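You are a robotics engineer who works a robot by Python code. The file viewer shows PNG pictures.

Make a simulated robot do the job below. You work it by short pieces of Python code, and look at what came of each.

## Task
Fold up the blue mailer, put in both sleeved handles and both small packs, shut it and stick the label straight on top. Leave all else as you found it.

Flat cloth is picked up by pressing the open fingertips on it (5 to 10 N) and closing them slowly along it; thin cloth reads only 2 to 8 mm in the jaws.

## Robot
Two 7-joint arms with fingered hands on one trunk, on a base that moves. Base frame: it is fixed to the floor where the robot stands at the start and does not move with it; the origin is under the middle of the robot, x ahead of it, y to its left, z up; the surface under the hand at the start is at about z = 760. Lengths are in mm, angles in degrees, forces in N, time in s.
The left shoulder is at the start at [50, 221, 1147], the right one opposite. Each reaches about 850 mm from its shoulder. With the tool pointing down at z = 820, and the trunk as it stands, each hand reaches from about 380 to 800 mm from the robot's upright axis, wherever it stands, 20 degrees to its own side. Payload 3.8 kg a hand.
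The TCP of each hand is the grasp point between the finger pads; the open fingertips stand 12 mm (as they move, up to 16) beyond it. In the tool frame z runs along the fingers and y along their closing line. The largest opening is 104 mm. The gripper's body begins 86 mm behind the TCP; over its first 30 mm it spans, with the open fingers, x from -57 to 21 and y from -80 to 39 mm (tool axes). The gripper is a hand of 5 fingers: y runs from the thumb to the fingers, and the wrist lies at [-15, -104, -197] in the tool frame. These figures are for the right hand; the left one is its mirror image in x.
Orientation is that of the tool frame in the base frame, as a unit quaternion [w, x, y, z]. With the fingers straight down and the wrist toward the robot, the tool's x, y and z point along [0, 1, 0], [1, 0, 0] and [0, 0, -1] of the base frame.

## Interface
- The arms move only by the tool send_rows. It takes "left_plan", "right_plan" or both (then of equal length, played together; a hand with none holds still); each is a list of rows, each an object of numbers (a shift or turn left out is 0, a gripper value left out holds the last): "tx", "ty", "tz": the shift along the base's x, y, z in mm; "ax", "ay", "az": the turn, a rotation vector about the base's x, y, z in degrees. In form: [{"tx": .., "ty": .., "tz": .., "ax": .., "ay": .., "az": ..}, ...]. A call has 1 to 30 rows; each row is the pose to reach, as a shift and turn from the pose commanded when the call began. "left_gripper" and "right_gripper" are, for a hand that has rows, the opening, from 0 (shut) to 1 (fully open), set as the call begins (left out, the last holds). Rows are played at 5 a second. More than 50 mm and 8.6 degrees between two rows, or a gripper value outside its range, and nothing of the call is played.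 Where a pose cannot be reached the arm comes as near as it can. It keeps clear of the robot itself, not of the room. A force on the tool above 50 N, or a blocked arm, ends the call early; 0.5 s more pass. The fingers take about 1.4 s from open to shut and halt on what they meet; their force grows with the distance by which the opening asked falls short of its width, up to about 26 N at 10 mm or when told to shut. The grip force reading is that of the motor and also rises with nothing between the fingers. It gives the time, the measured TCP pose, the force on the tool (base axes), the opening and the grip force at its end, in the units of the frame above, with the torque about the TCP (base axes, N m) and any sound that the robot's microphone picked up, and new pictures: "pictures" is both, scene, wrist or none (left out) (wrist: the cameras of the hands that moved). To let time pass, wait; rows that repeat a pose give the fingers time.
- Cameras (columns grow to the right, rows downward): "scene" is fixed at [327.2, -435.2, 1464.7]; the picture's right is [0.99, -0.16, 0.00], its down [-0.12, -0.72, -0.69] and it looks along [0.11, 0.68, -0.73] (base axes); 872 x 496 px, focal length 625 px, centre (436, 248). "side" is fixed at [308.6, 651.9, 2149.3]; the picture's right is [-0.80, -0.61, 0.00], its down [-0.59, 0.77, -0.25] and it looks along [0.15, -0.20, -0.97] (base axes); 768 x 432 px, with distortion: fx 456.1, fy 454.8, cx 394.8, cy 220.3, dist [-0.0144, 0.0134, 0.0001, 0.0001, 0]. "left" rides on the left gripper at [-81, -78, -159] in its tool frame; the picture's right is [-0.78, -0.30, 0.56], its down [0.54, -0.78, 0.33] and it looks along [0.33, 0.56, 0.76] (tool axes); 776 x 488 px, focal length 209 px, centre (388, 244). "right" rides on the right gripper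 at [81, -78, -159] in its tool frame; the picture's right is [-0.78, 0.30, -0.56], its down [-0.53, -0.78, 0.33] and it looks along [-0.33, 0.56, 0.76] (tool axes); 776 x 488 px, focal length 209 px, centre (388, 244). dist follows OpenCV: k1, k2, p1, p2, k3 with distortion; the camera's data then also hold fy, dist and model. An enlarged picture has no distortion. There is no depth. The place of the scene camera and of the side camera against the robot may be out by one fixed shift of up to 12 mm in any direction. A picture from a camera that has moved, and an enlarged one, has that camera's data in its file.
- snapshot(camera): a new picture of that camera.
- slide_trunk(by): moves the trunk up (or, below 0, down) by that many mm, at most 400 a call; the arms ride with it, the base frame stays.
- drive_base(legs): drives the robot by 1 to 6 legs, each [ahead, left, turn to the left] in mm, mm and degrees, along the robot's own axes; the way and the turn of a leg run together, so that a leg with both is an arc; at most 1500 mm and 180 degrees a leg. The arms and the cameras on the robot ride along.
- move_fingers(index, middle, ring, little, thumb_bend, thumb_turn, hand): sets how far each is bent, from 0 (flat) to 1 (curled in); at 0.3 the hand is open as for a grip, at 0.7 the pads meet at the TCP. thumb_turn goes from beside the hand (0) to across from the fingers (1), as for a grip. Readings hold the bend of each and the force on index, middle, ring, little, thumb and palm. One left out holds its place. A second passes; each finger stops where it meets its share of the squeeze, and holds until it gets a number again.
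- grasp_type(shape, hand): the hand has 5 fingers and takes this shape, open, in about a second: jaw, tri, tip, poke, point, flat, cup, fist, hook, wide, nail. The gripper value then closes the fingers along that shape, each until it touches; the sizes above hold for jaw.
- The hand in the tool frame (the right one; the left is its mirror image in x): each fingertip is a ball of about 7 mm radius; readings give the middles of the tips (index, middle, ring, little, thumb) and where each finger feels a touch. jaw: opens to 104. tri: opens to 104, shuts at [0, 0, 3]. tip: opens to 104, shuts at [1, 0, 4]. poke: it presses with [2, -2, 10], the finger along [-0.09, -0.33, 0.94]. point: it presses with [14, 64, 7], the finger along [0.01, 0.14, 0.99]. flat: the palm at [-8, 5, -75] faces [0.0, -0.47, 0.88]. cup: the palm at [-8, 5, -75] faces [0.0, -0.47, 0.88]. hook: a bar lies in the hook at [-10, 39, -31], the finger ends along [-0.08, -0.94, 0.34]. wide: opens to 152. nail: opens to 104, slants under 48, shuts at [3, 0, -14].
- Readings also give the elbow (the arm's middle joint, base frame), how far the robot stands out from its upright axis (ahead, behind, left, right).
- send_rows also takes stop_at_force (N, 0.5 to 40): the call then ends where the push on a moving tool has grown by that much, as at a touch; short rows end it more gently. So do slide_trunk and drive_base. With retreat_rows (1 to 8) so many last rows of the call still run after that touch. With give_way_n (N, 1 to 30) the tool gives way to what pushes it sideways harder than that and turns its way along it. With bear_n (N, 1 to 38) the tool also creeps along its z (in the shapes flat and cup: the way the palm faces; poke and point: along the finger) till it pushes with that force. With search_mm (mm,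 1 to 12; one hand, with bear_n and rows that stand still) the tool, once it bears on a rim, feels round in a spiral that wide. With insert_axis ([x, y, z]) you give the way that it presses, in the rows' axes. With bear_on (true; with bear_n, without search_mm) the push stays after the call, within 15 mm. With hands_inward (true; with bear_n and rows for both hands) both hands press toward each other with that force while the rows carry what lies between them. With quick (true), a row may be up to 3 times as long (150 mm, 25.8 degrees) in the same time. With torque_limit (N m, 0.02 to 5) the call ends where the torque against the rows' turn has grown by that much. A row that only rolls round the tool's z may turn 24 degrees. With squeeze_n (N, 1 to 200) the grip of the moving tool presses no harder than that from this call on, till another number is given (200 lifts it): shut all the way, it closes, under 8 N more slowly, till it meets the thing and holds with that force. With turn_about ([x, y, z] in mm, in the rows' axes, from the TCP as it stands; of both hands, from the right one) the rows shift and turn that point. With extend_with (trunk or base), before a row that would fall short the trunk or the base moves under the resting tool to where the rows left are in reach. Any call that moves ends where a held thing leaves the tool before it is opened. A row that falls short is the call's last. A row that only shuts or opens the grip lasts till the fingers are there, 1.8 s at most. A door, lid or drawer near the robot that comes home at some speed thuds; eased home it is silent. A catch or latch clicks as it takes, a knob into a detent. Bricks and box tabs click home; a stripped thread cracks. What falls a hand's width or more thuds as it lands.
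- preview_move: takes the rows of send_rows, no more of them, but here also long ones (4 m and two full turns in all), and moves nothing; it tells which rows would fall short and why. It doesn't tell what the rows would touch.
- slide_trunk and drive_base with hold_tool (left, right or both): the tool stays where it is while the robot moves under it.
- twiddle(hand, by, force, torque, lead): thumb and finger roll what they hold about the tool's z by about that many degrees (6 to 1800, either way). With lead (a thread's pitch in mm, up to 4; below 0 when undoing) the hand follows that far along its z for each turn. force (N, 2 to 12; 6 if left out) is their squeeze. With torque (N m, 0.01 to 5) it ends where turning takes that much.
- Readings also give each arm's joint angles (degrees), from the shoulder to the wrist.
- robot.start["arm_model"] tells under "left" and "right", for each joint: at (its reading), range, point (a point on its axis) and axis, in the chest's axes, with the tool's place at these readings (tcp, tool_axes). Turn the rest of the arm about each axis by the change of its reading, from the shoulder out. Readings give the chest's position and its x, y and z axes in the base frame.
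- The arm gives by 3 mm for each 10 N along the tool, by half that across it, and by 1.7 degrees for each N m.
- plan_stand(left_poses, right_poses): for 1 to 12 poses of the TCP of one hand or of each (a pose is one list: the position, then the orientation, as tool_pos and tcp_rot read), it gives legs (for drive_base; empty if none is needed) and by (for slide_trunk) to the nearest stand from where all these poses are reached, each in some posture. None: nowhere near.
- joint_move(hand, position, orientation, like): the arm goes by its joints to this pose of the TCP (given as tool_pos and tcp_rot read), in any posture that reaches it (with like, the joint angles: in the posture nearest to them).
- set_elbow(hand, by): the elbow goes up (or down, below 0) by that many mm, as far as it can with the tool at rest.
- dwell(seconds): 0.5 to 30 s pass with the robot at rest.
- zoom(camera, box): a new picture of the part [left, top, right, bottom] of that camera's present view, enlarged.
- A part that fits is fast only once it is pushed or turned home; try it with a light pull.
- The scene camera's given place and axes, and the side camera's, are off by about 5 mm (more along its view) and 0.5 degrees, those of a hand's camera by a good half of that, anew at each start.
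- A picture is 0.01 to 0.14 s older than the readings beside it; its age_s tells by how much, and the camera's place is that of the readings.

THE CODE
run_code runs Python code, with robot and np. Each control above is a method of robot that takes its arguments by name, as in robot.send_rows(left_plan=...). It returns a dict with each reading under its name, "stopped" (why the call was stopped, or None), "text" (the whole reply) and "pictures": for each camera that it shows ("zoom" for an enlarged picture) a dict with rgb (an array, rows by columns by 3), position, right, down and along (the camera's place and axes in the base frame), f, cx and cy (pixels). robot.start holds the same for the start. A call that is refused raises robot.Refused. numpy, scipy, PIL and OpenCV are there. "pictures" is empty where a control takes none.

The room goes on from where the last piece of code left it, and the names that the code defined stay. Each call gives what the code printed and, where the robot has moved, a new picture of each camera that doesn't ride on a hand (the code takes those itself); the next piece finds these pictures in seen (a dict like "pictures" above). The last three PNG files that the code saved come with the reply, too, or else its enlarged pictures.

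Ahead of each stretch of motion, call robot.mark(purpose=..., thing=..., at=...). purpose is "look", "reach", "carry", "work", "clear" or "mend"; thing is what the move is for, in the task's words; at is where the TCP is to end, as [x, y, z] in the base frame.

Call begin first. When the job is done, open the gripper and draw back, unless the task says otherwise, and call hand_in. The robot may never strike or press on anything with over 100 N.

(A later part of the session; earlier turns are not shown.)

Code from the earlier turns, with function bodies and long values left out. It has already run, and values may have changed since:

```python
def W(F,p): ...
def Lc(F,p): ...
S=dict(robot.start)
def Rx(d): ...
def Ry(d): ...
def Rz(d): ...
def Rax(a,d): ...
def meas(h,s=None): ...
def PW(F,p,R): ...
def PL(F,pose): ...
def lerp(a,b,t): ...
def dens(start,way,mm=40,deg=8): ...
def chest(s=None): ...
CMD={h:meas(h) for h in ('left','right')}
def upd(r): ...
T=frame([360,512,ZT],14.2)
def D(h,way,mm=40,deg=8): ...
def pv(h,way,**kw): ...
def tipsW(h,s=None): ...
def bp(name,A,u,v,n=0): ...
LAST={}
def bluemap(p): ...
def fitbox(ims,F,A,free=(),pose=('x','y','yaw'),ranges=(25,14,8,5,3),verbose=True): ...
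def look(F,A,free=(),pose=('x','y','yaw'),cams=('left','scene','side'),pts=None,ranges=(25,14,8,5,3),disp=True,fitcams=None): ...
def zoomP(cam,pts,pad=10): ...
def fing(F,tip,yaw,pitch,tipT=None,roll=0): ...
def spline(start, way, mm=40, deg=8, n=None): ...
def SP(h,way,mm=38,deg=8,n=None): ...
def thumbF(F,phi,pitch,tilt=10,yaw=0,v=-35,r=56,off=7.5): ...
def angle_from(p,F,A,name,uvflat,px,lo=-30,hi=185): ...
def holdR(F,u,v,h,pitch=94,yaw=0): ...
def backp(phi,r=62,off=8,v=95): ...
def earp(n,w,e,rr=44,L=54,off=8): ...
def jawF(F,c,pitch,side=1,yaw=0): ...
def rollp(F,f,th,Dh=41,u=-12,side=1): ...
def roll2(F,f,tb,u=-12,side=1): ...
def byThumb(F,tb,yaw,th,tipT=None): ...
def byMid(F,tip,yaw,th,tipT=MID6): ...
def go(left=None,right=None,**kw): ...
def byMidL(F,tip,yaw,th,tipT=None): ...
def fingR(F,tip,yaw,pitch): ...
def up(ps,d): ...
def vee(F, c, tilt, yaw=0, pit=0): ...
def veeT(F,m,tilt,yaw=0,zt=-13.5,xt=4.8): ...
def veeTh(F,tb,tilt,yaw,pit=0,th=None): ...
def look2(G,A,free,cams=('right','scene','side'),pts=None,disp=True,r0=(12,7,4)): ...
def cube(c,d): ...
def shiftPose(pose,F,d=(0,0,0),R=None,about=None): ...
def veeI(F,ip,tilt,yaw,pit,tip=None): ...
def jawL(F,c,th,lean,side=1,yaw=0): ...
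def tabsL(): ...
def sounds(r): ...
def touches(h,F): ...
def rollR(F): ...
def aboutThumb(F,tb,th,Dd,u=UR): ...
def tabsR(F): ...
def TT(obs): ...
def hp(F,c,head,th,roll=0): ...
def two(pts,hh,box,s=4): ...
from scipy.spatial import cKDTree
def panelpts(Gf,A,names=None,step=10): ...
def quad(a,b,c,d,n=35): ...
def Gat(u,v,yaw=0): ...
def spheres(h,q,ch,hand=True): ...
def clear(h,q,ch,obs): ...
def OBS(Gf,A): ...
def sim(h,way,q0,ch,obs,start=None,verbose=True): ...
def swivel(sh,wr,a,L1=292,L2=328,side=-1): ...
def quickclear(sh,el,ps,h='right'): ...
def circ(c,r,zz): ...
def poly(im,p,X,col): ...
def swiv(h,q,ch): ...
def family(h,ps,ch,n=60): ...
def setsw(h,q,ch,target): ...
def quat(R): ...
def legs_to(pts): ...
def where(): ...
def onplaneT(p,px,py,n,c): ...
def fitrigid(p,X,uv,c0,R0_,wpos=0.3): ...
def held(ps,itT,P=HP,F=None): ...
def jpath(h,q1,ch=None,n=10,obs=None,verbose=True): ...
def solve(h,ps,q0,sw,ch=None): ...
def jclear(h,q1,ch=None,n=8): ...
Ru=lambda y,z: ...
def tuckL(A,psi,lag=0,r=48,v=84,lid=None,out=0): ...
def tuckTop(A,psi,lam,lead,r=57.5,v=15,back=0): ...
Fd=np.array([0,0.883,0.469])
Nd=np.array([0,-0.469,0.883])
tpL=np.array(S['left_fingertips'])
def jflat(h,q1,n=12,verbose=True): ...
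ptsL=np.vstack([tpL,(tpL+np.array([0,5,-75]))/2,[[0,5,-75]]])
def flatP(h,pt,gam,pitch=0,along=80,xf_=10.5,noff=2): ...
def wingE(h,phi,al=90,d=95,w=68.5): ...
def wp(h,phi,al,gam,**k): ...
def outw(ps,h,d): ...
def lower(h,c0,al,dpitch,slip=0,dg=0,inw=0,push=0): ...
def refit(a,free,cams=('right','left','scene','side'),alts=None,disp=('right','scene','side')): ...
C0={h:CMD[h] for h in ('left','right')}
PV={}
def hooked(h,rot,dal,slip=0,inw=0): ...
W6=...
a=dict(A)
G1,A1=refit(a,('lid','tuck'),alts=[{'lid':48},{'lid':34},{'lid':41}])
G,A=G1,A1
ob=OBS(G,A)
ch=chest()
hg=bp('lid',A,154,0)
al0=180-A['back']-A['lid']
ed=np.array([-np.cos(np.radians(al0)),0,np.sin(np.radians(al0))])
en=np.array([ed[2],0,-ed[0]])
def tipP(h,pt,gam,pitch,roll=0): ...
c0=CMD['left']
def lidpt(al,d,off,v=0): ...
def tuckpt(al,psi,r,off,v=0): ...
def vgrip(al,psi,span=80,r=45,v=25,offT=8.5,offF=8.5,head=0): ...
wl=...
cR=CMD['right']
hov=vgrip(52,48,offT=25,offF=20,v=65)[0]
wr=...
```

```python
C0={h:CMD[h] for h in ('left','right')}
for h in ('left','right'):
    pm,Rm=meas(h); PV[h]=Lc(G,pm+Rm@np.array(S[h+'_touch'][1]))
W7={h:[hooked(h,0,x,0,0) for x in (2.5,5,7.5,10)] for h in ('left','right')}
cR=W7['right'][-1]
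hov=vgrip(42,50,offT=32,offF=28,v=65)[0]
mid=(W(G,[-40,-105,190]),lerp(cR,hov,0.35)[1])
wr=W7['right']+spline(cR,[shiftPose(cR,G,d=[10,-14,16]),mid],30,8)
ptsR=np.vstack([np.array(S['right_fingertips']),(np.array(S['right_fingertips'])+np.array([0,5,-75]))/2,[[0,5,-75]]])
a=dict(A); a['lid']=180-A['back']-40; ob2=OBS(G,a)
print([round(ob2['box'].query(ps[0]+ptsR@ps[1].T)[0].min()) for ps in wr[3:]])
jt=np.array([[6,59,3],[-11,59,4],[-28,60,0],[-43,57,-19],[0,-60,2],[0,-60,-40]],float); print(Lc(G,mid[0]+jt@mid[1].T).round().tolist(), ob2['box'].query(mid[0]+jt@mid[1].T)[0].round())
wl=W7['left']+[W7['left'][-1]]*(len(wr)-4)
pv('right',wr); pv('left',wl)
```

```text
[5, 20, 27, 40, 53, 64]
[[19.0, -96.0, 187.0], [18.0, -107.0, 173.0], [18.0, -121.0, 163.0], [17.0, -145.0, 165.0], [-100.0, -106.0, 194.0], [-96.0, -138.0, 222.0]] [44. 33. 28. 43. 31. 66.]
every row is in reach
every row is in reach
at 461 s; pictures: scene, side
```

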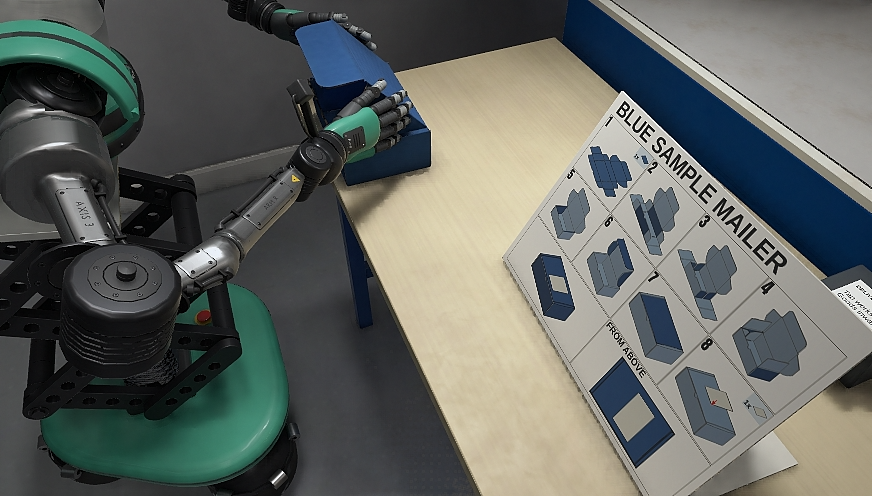

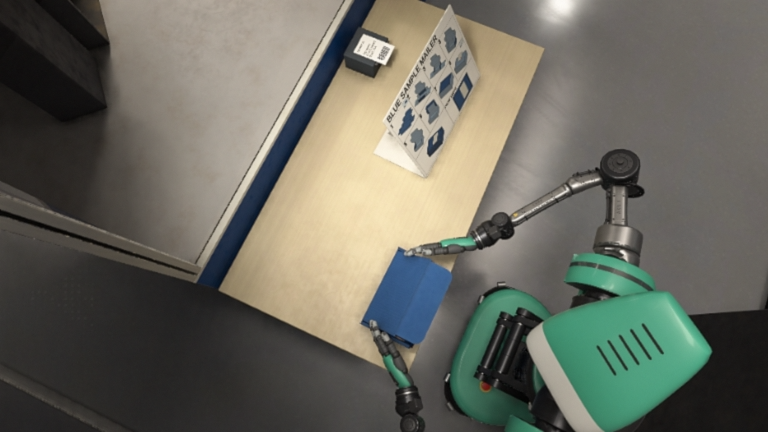

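```python
mid=(W(G,[-38,-95,215]),lerp(cR,hov,0.4)[1])
wr=W7['right']+spline(cR,[shiftPose(cR,G,d=[10,-14,16]),mid],30,8); wl=W7['left']+[W7['left'][-1]]*(len(wr)-4)
robot.mark(purpose='work',thing='blue mailer lid',at=cR[0].tolist())
r=go(left=wl[:4],right=wr[:4],stop_at_force=12,F=G)
if not r.get('stopped'):
    robot.mark(purpose='reach',thing='blue mailer tuck flap',at=hov[0].tolist())
    r=go(right=wr[4:],F=G); touches('left',G)
    r=upd(robot.grasp_type(shape='jaw',hand='right'))
G1,A1=refit(dict(A),('lid','tuck'),alts=[{'lid':45},{'lid':58},{'lid':52}],disp=('left','scene','side'))
```

```text
t 462.1 stopped: None
  left p [-62.9  83.4 123.2] err 4.7 1.0 F [2.1 5.2 2.2] w 95.8 ff [0.0, 2.0, 4.3, 0.0, 0.0, 0.0] q [48, 86, -60, 132, 3, 6, 147]
  right p [-65.4 -87.2 125. ] err 4.6 0.9 F [ 1.9 -3.4  2.7] w 96.1 ff [0.0, 1.3, 3.8, 0.0, 0.0, 0.0] q [52, 82, -64, 135, 11, -1, 138]
  * left_touch : [None, [13.7, 97.3, -23.1], [31.2, 97.7, -19.5], None, None]
  * right_touch : [None, [-14.9, 98.2, -23.1], [-31.2, 98.4, -20.0], None, None]
  * left joints allow a turn about the tool's z of : [0.0, 0.0]
  * right joints allow a turn about the tool's z of : [0.0, 0.0]
t 465.7 stopped: None
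  left p [-64.9  82.3 122.7] err 2.5 0.7 F [1.  3.3 2.4] w 95.8 ff [0.0, 0.9, 2.6, 0.0, 0.0, 0.1] q [48, 86, -60, 132, 2, 6, 148]
  right p [-36.4 -93.2 216.8] err 3.0 0.1 F [-0.2  0.2 -0.5] w 96.1 ff [0.0, 0.1, 0.1, 0.0, 0.0, 0.0] q [61, 61, -31, 132, 77, -67, 75]
  * left_touch : [None, [14.5, 98.7, -21.1], [32.2, 95.8, -17.0], None, None]
  * right joints allow a turn about the tool's z of : [140.0, -220.0]
left touch [None, [33.9, 104.1, 110.5], [30.3, 105.0, 92.5], None, None]
fit T [ 1.1 28.6  0. ] yaw -2.9 {'lid': 55.1, 'tuck': 46.5} n 753 med 0.91 inl 0.56
fit T [-2.9 29.   0. ] yaw -3.0 {'lid': 53.9, 'tuck': 53.0} n 753 med 0.78 inl 0.65
fit T [ 1.1 28.5  0. ] yaw -3.0 {'lid': 55.1, 'tuck': 46.5} n 753 med 0.85 inl 0.56
at 467 s; pictures: scene, side, a.png, b.png, c.png
```

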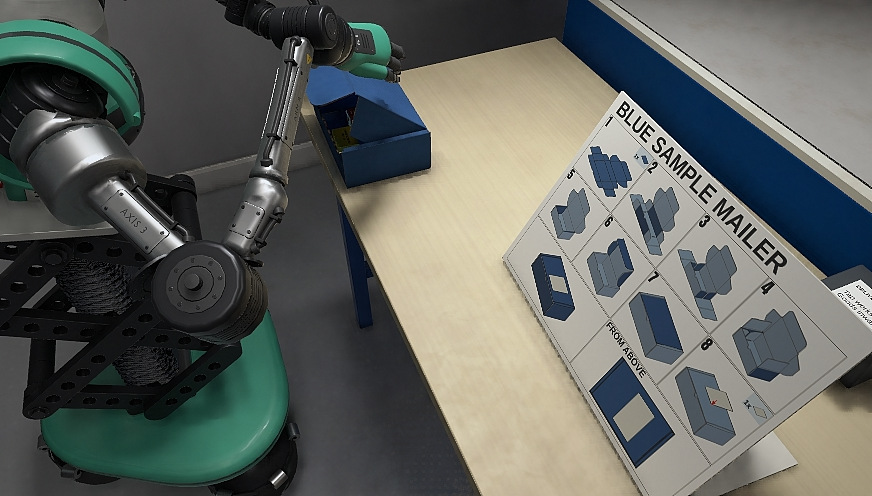

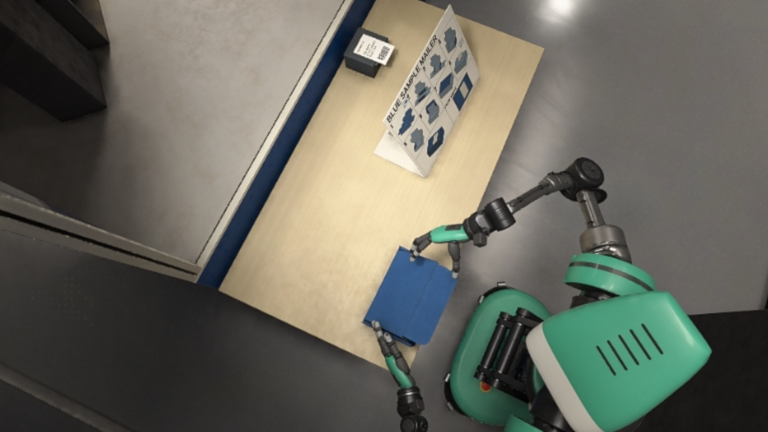

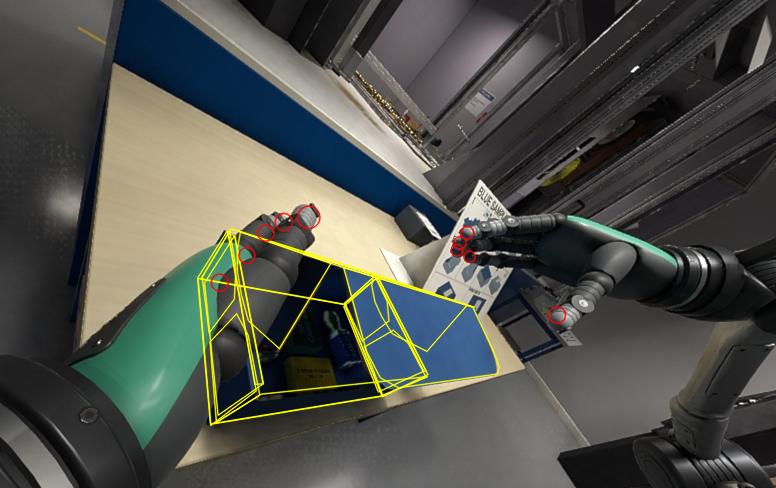

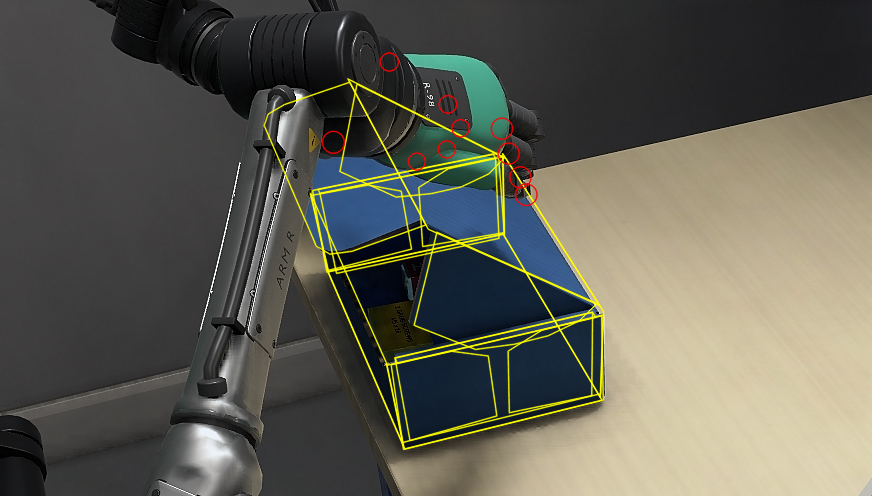

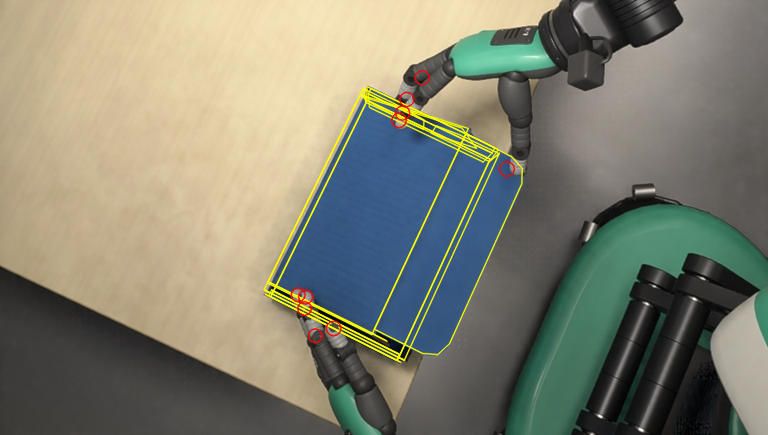

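```python
a=dict(A1); a.update(lid=54,tuck=52)
G1,A1=fitbox([LAST[c] for c in ('right','left','scene','side')],Gat(-1,29,-3),a,('back','front','lid','tuck'),('x','y','yaw'),(6,4,3))
G,A=G1,A1; ob=OBS(G,A); hg=bp('lid',A,154,0); al0=180-A['back']-A['lid']; print(hg,al0,bp('front',A,-153,0),bp('tuck',A,375,0))
ps0=A['tuck']
w=[vgrip(al0,ps0,offT=36,offF=36,v=25)[0],vgrip(al0,ps0,offT=22,offF=22,v=62)[0],vgrip(al0,ps0,offT=12,offF=11.5,v=64)[0]]
w[0]=(w[0][0],lerp(CMD['right'],w[1],0.75)[1])
wr=SP('right',w); jt=np.array([[6,40,3],[-11,40,4],[-28,40,0],[-43,40,-15],[0,-40,3],[0,-50,-30]],float)
print([round(ob['box'].query(ps[0]+jt@ps[1].T)[0].min()) for ps in wr]); print('to left hand',round(cKDTree(tipsW('left')).query(wr[-1][0]+jt@wr[-1][1].T)[0].min()))
pv('right',wr)
r=go(right=wr,right_gripper=0.635,F=G); where(); print(Lc(G,tipsW('right')).round()); print(S['right_fingertips'])
G1,A1=refit(dict(A),('lid','tuck'),disp=('left','scene','right'))
```

```text
fit T [ 1.4 28.5  0. ] yaw -3.0 {'back': 90.5, 'front': 87.2, 'lid': 50.8, 'tuck': 53.4} n 846 med 0.63 inl 0.74
[75.86497099  0.         78.49739827] 38.76928261259264 [-80.30122826   0.          77.40550153] [-109.88937701    0.          154.09657001]
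[40, 37, 34, 32, 30, 26, 12]
to left hand 52
every row is in reach
t 470.8 stopped: None
  left p [-62.1  86.7 122.9] err 2.4 0.5 F [0.7 1.9 2. ] w 95.8 ff [0.1, 2.9, 0.1, 0.1, 0.1, 0.0] q [49, 86, -60, 132, 2, 7, 149]
  right p [-47.8  64.7 170.6] err 1.1 0.4 F [ 0.5 -0.5  0.1] w 65.5 ff [0.0, 0.0, 0.0, 0.0, 0.0, 0.1] q [106, 13, -77, 106, 66, -103, 87]
  * left_touch : [None, [13.9, 99.2, -20.8], None, None, None]
  * right joints allow a turn about the tool's z of : [100.0, -170.0]
base T [-506.2   40.9] -2.8 elbows [([-363, 545, 269], 95), ([-143, -234, 307], 84)]
[[ -9.  71. 161.]
 [ -8.  54. 160.]
 [ -7.  38. 164.]
 [ -3.  22. 177.]
 [-89.  65. 174.]]
[[6.4, 39.5, 4.1], [-11.1, 40.5, 4.6], [-27.2, 40.8, 0.4], [-42.8, 43.3, -12.5], [0.1, -41.4, 2.4]]
fit T [ 1.2 28.5  0. ] yaw -3.0 {'lid': 50.5, 'tuck': 52.2} n 752 med 0.51 inl 0.73
at 471 s; pictures: scene, side, a.png, b.png, c.png
```

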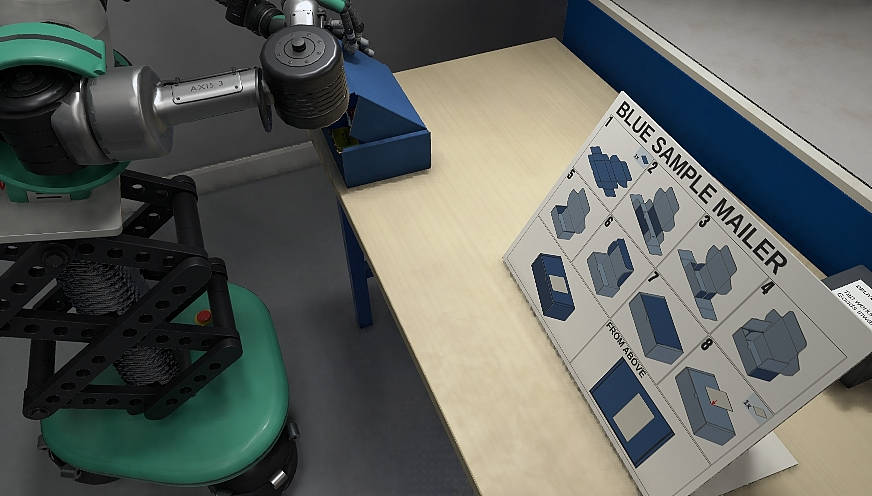

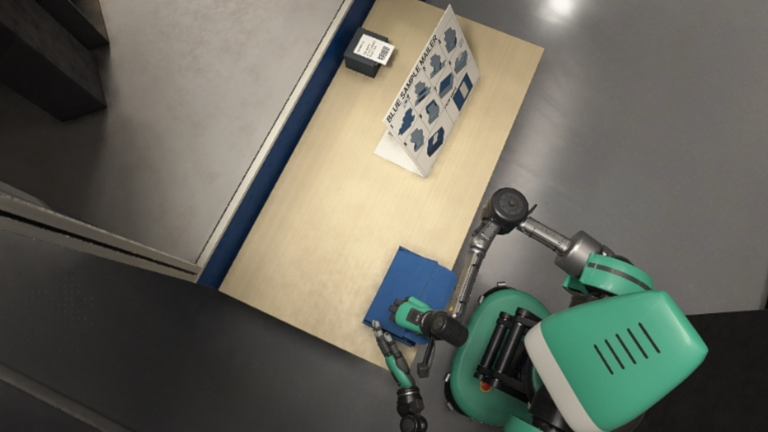

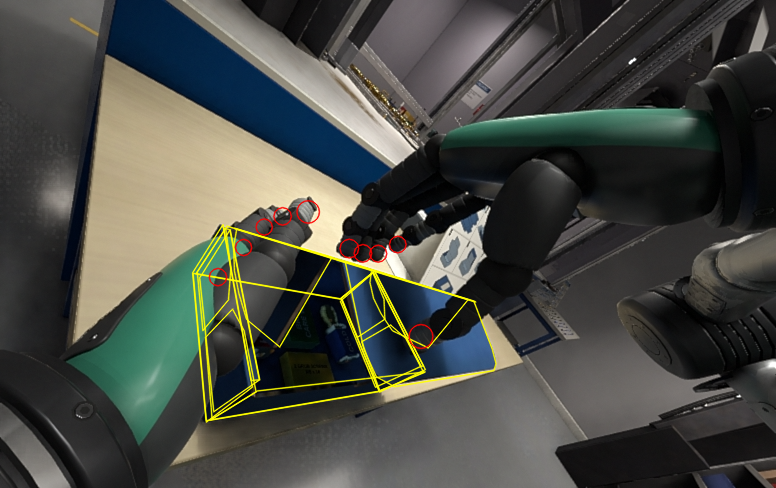

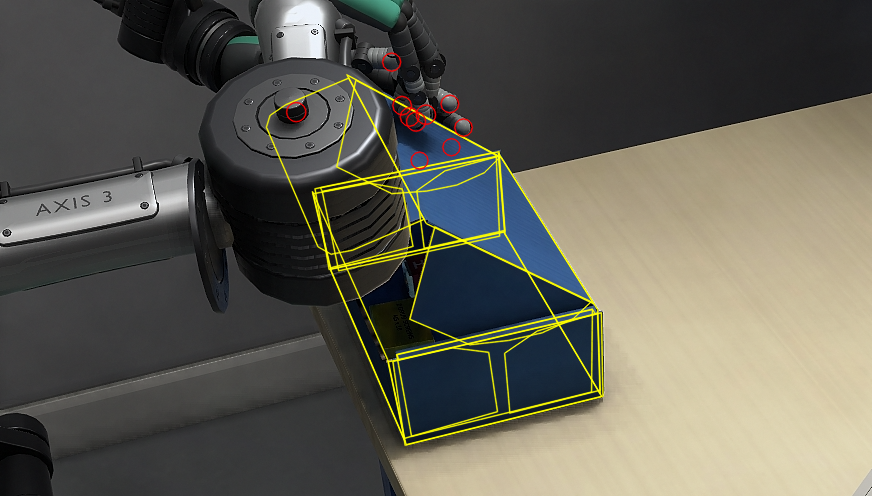

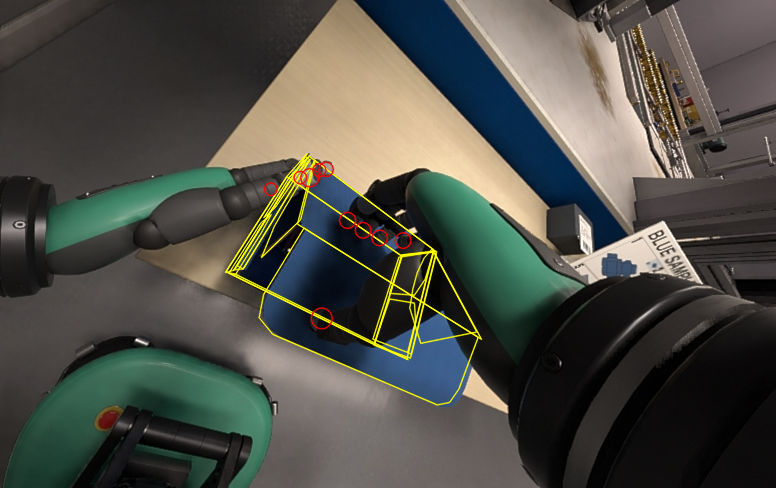

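```python
G,A=G1,A1; ob=OBS(G,A); hg=bp('lid',A,154,0); al0=180-A['back']-A['lid']
tpL=np.array(S['left_fingertips']); ptsL=np.vstack([tpL,(tpL+np.array([0,5,-75]))/2,[[0,5,-75]]])
c0=CMD['left']
wl=SP('left',[shiftPose(c0,G,d=[6,16,6]),tipP('left',[76,142,95],46,5),tipP('left',[102,120,62],70,9),tipP('left',[97,88,56],78,10)])
print([round(ob['box'].query(ps[0]+ptsL@ps[1].T)[0].min()) for ps in wl]); pv('left',wl)
robot.mark(purpose='reach',thing='blue mailer back wall',at=wl[-1][0].tolist())
r=go(left=wl,F=G); print(Lc(G,tipsW('left')).round(1))
d=85.5-Lc(G,tipsW('left'))[1,0]
r=go(left=D('left',[shiftPose(CMD['left'],G,d=[d,0,0])],mm=4),stop_at_force=2.5,F=G); print(Lc(G,tipsW('left')).round(1)); touches('left',G)
G1,A1=refit(dict(A),('lid','tuck'),disp=('left','scene','right'))
```

```text
[23, 27, 29, 23, 20, 22, 21, 13]
every row is in reach
t 472.9 stopped: None
  left p [ 13.7 156.4  82.2] err 2.0 0.4 F [-0.5  0.1 -0.1] w 95.8 ff [0.0, 0.0, 0.1, 0.1, 0.1, 0.1] q [75, 43, -72, 54, -25, 92, 169]
  right p [-47.3  64.8 170.7] err 1.1 0.2 F [-0.  -0.2  1. ] w 65.6 ff [0.1, 0.9, 0.1, 0.0, 0.2, 0.1] q [105, 13, -77, 106, 65, -103, 87]
  * right_touch : [None, [-11.0, 39.9, 12.8], None, None, [-0.5, -38.7, 10.8]]
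  * left joints allow a turn about the tool's z of : [40.0, -10.0]
[[ 93.9  97.   80.9]
 [ 90.   89.5  56.3]
 [ 93.  102.8  36.1]
 [ 86.6 131.8  19.3]
 [ 86.3 136.9 116.8]]
t 473.8 stopped: None
  left p [  8.9 154.3  81.1] err 0.4 0.3 F [-0.1  0.9  0. ] w 95.8 ff [0.1, 0.0, 0.0, 0.1, 0.1, 0.1] q [75, 44, -72, 56, -25, 91, 169]
  right p [-47.3  64.9 170.7] err 1.2 0.2 F [ 1.2 -0.2  1.1] w 65.8 ff [0.1, 1.0, 0.0, 0.0, 0.3, 0.0] q [105, 13, -77, 106, 65, -103, 87]
  * right_touch : [None, [-11.8, 39.7, 12.9], None, None, [-0.1, -39.5, 9.8]]
  * left joints allow a turn about the tool's z of : [40.0, -10.0]
[[ 89.1  94.9  80.2]
 [ 89.   86.7  55.8]
 [ 88.4 100.6  35.5]
 [ 82.1 129.7  18.6]
 [ 81.3 134.8 116.1]]
left touch [None, [87.6, 94.7, 54.1], None, None, None]
fit T [ 1.5 29.2  0. ] yaw -3.2 {'lid': 49.1, 'tuck': 53.8} n 734 med 0.71 inl 0.71
at 474 s; pictures: scene, side, a.png, b.png, c.png
```

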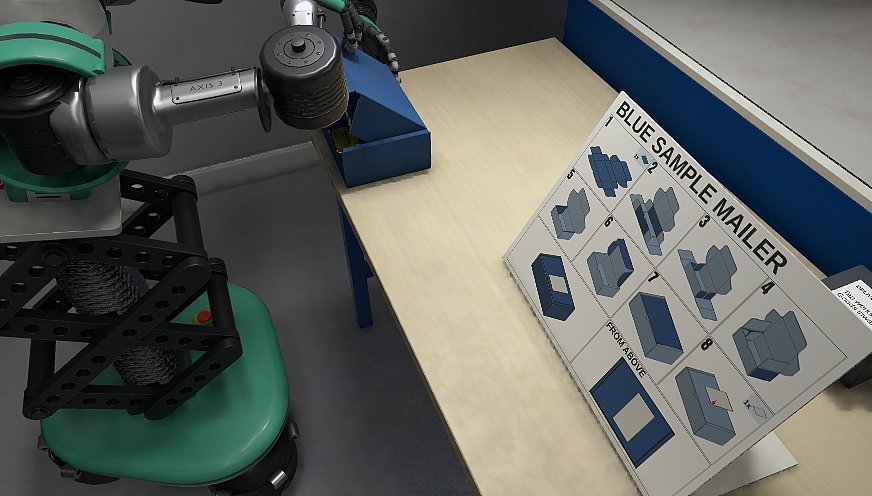

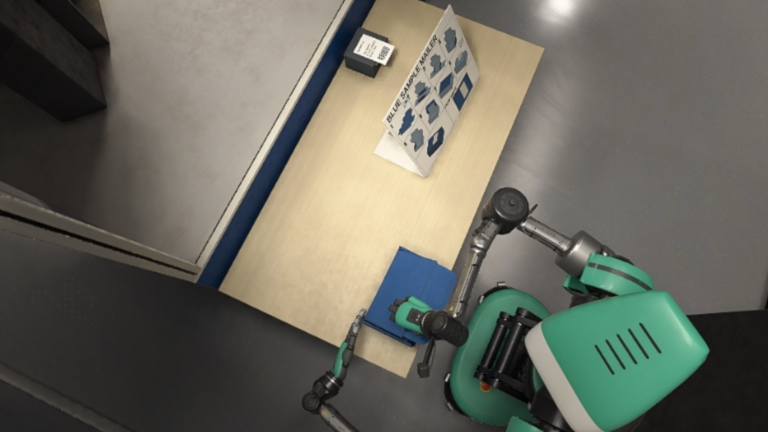

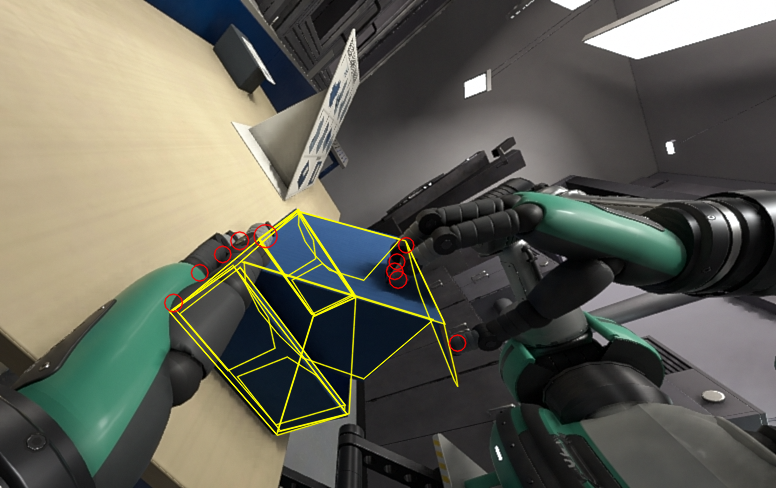

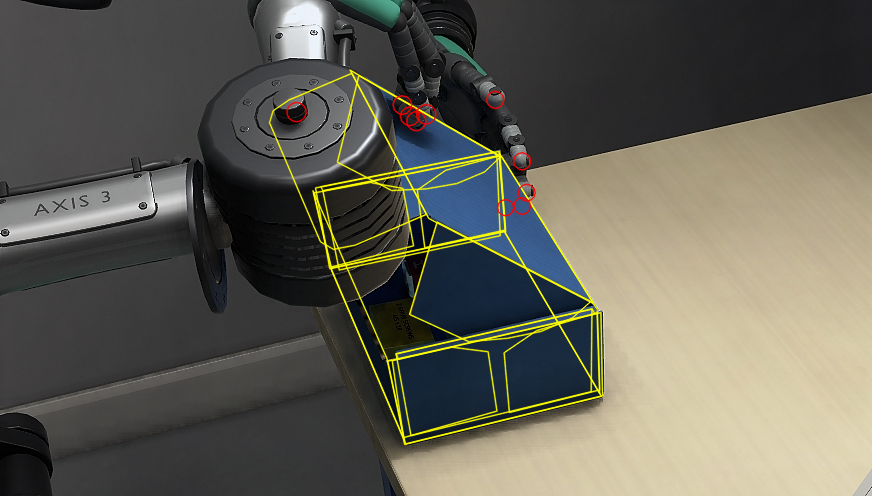

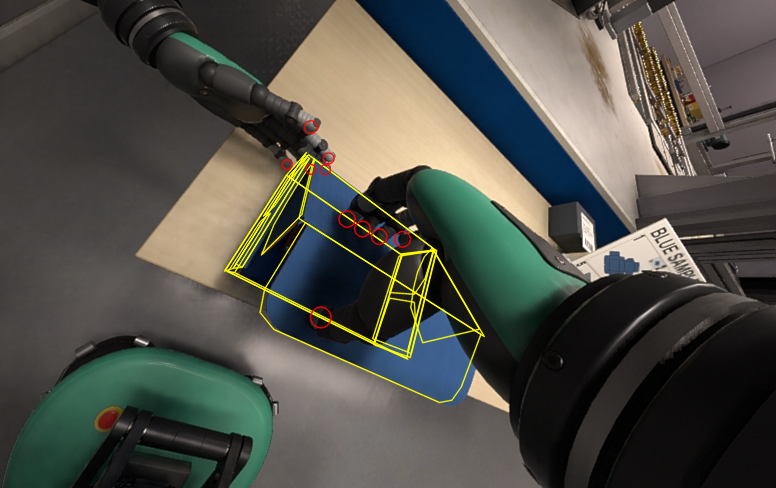

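```python
G,A=G1,A1; hg=bp('lid',A,154,0)
kw=dict(span=81,v=64,offT=10,offF=10)
pts=[(38.5,63),(37,73),(35.5,83),(34.5,92),(33.5,100),(33,105),(32.5,109)]
wr=[vgrip(*a_,**kw)[0] for a_ in pts]; wr=dens(CMD['right'],wr,12,7.5); print(len(wr),[Lc(G,p[0]).round().tolist() for p in wr])
wl=[shiftPose(CMD['left'],G,d=[-min(3.5,1.2*(i+1)),0,0]) for i in range(len(wr))]
pv('right',wr)
robot.mark(purpose='work',thing='blue mailer tuck flap',at=wr[-1][0].tolist())
r=go(right=wr,left=wl,stop_at_force=14,F=G); touches('right',G); touches('left',G)
a=dict(A); a.update(lid=180-A['back']-33,tuck=105)
G1,A1=refit(a,('lid','tuck','back'),disp=('left','scene','right'))
```

```text
7 [[-46.0, 64.0, 162.0], [-45.0, 64.0, 154.0], [-44.0, 64.0, 146.0], [-40.0, 64.0, 140.0], [-37.0, 64.0, 134.0], [-34.0, 64.0, 131.0], [-31.0, 64.0, 129.0]]
every row is in reach
t 476.2 stopped: None
  left p [  5.9 152.8  80.6] err 1.8 0.1 F [ 2.1  0.1 -0.2] w 95.8 ff [0.0, 1.8, 0.0, 0.0, 0.0, 0.1] q [74, 45, -72, 57, -25, 90, 169]
  right p [-33.2  65.  130.6] err 2.9 0.4 F [-1.6 -0.1  2.7] w 64.1 ff [0.6, 0.1, 0.3, 0.0, 3.2, 0.0] q [106, 14, -89, 116, 44, -99, 98]
  * left_touch : [None, [11.2, 78.9, -28.3], None, None, None]
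  * right_touch : [[6.2, 33.0, 7.7], None, [-27.1, 29.7, 5.1], None, [-0.2, -36.9, 7.4]]
  * left joints allow a turn about the tool's z of : [40.0, -10.0]
  * right joints allow a turn about the tool's z of : [80.0, -250.0]
right touch [[0.6, 71.4, 129.2], None, [-3.0, 38.1, 131.1], None, [-68.1, 64.7, 116.4]]
left touch [None, [77.7, 113.4, 59.9], None, None, None]
fit T [ 1.2 29.3  0. ] yaw -3.0 {'lid': 56.3, 'tuck': 105.2, 'back': 90.2} n 811 med 0.75 inl 0.69
at 476 s; pictures: scene, side, a.png, b.png, c.png
```

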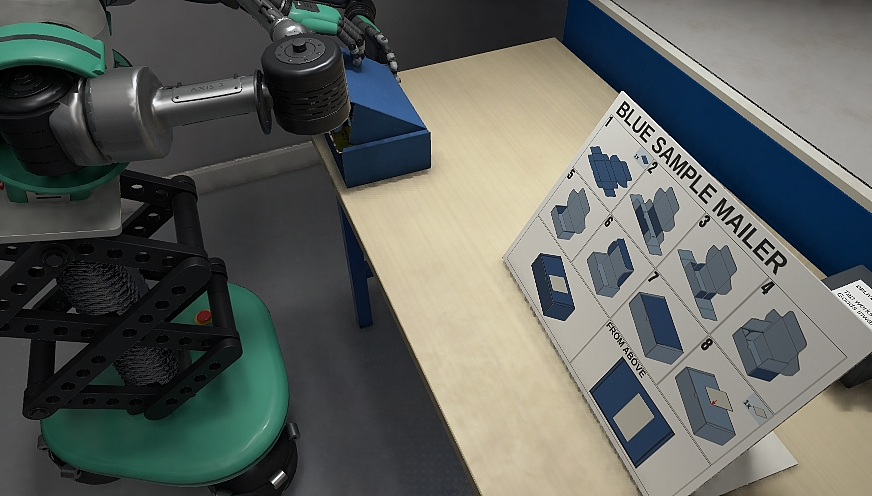

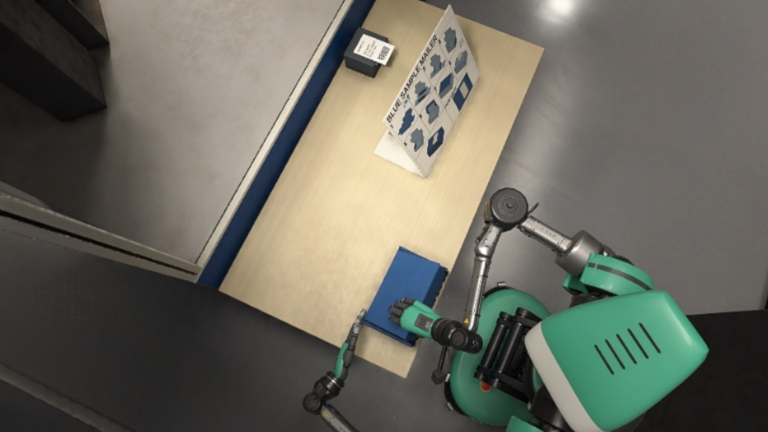

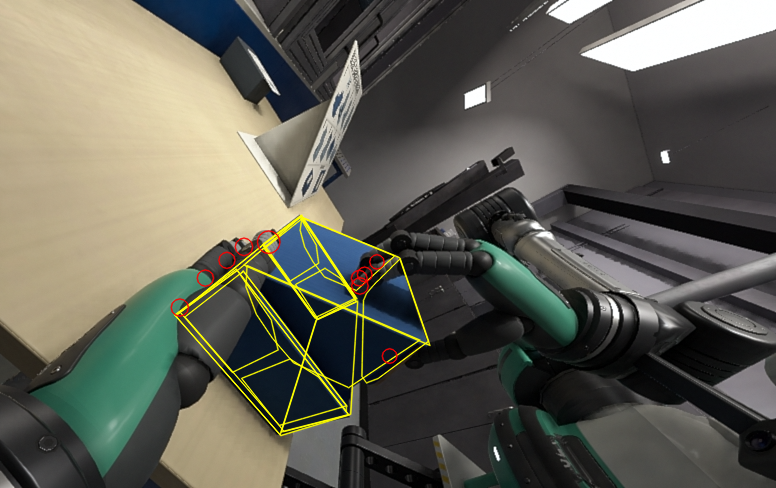

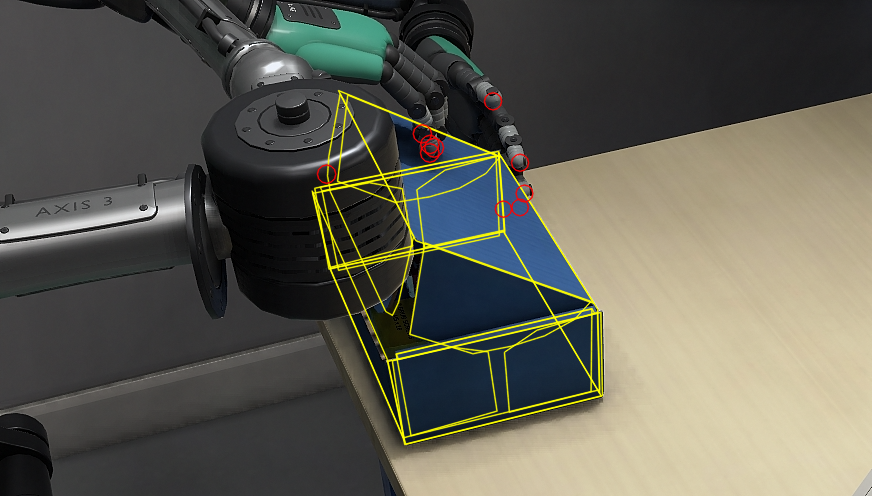

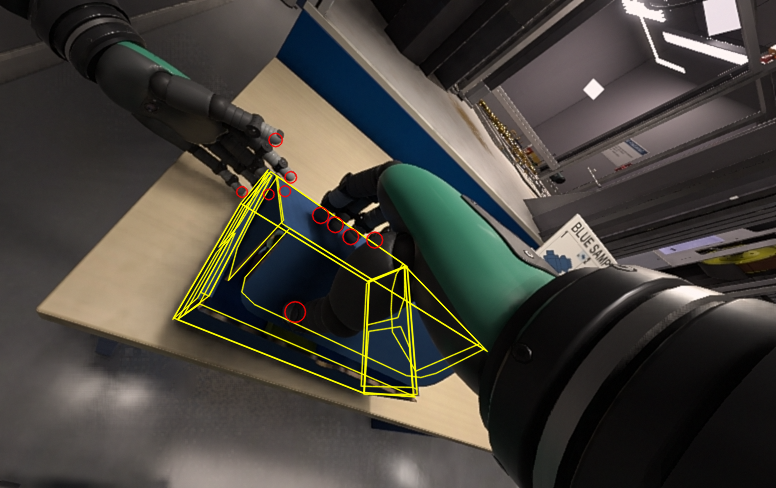

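```python
import inspect
G,A=G1,A1
g,a=refit(A,('lid','tuck'))
print(PL(T,(g['o'],g['R'])) if 'o' in g else g)
print(a)
touches('right',G); print(Lc(G,tipsW('right')).round(1))
```

```text
fit T [ 1.1 29.3  0. ] yaw -3.0 {'lid': 56.4, 'tuck': 105.2} n 810 med 0.74 inl 0.68
(array([ 1.10669948, 29.29373824,  0.        ]), array([[ 0.99865186,  0.05190825,  0.        ],
       [-0.05190825,  0.99865186,  0.        ],
       [ 0.        ,  0.        ,  1.        ]]))
{'front': np.float64(87.15184236712672), 'back': np.float64(90.20385888279132), 'lid': np.float64(56.41362489786474), 'eBL': 90, 'eFL': 90, 'outL': 90, 'topL': 90, 'inL': 90, 'tuck': np.float64(105.19159635094464), 'eFR': 90, 'eBR': 90, 'outR': 90, 'topR': 90, 'inR': 90, 'wingR': 90, 'wingL': 90}
right touch [[1.1, 71.4, 129.2], None, [-2.5, 38.1, 131.1], None, [-67.6, 64.9, 116.4]]
[[  4.2  71.4 134.2]
 [  5.3  54.6 133.7]
 [  0.8  38.  136.4]
 [  0.8  21.6 149.4]
 [-74.3  65.1 120.1]]
at 476 s; pictures: a.png, b.png, c.png
```

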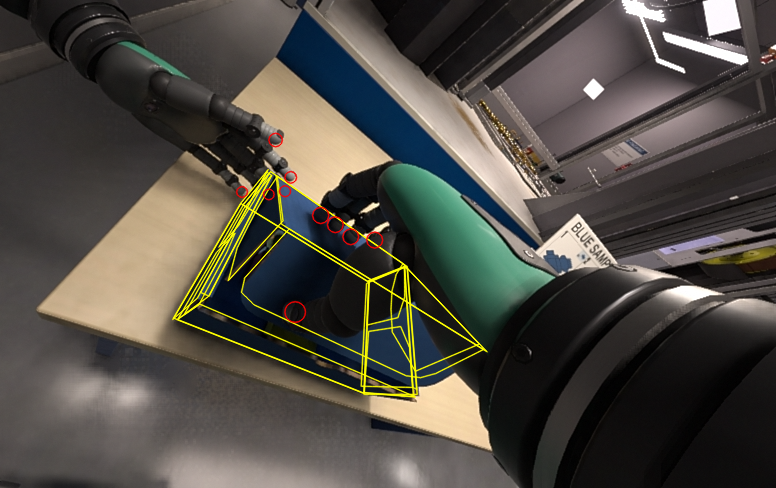

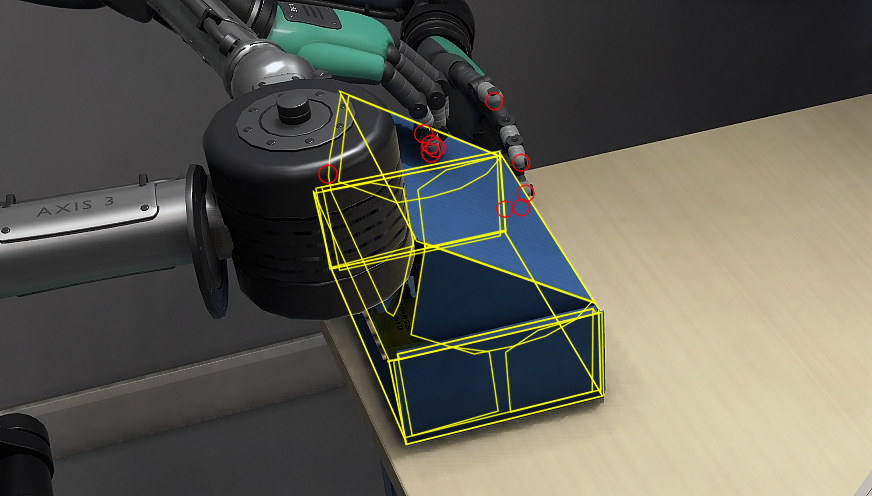

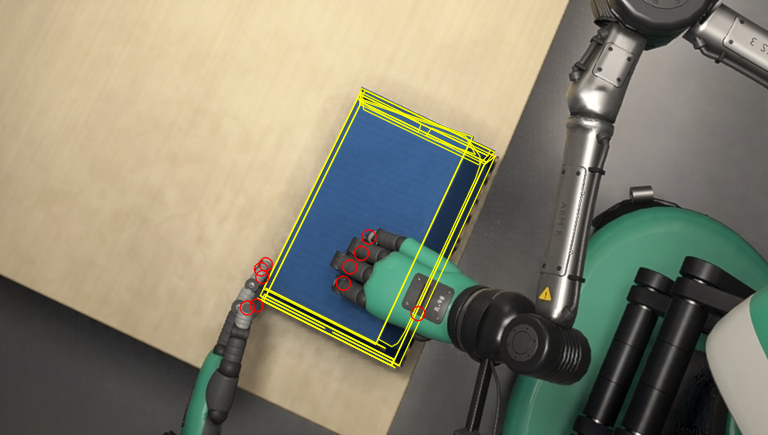

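```python
kw=dict(span=81,v=64,offT=10,offF=10)
way=[]
for al,psi in [(30,109),(27,109),(24,108.5),(21.5,108)]:
    ps,d,th=vgrip(al,psi,**kw); way.append(ps)
    print(al,d,th,PL(G,ps)[0].round(1),'thumb',tuckpt(al,psi,45,10).round(1),'tip',tuckpt(al+1,psi-4,72,0).round(1))
pv('right',way)
qs=sim('right',way,S['right_joint angles'],chest(),OBS(G,A))
```

```text
30 86 76 [-33.5  64.  123.9] thumb [-72.   0. 111.] tip [-72.1   0.   86.3]
27 86 73 [-35.7  64.  118.1] thumb [-73.5   0.  103.2] tip [-72.3   0.   78.5]
24 86 70 [-38.   64.  112.3] thumb [-75.    0.   95.5] tip [-72.7   0.   70.9]
21.5 87 68 [-39.8  64.  107.5] thumb [-76.   0.  89.] tip [-72.9   0.   64.5]
every row is in reach
[108  14 -93 118  43 -98 102] err 0/0 elb [-145 -239  312] {'box': (5, 'hb')}
[110  13 -97 119  40 -98 105] err 0/0 elb [-145 -236  318] {'box': (-2, 'hb')}
[ 110   12 -100  120   37  -99  109] err 0/0 elb [-145 -231  321] {'box': (-9, 'hb')}
[ 111   11 -102  121   35 -100  111] err 0/0 elb [-144 -226  322] {'box': (-14, 'hb')}
at 476 s; pictures: scene, side
```

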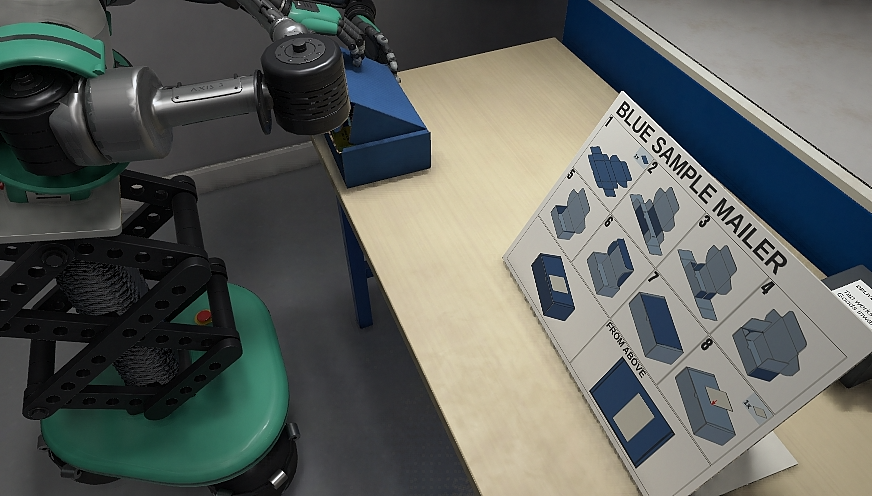

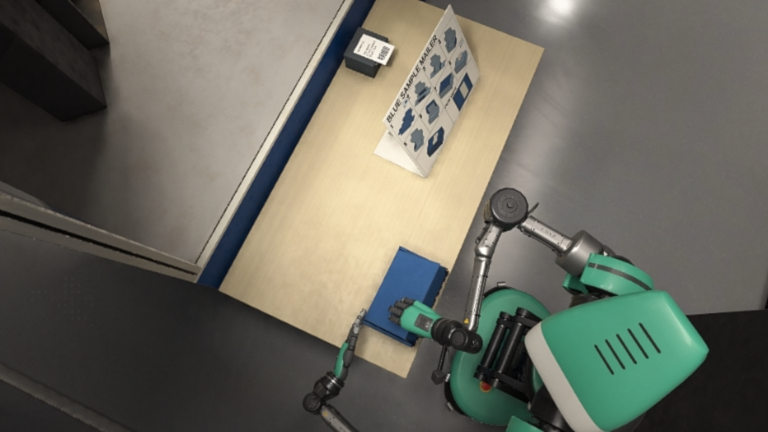

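```python
robot.mark(purpose='work',thing='blue mailer lid',at=way[-1][0].tolist())
r=go(right=way,F=G,stop_at_force=7)
g,a=refit(dict(A,lid=67,tuck=104),('lid','tuck'))
touches('right',G); print(Lc(G,tipsW('right')).round(1))
```

```text
t 478.0 stopped: stopped in row 4 (right hand): the force on the tool changed by as much as was asked; the commanded pose now lies on the row's line, as far along as the tool got
  left p [  5.7 154.5  81.3] err 0.6 0.3 F [-0.2  0.4 -0.2] w 95.8 ff [0.1, 0.0, 0.0, 0.0, 0.0, 0.1] q [74, 45, -72, 57, -25, 90, 169]
  right p [-40.8  64.8 113.8] err 0.0 0.0 F [-1.4 -0.4  2.2] w 66.2 ff [0.7, 0.9, 0.4, 0.0, 3.1, 0.0] q [105, 12, -97, 122, 31, -103, 106]
  * right_touch : [[6.6, 35.0, 7.9], [-11.2, 34.5, 7.9], None, None, [-0.7, -39.9, 5.5]]
  * right joints allow a turn about the tool's z of : [70.0, -270.0]
  * stopped in row 4 (right hand) : the force on the tool changed by as much as was asked; the commanded pose now lies on the row's line, as far along as the tool got
fit T [ 1.3 29.1  0. ] yaw -3.2 {'lid': 64.8, 'tuck': 104.0} n 729 med 0.69 inl 0.78
right touch [[-5.5, 71.6, 119.7], [-5.8, 53.8, 119.4], None, None, [-75.7, 64.0, 93.7]]
[[ -1.8  71.  125.7]
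 [ -2.1  54.5 124.9]
 [ -7.2  38.6 127.8]
 [-11.6  21.3 138.7]
 [-81.4  64.2  95.2]]
at 478 s; pictures: scene, side, a.png, b.png, c.png
```

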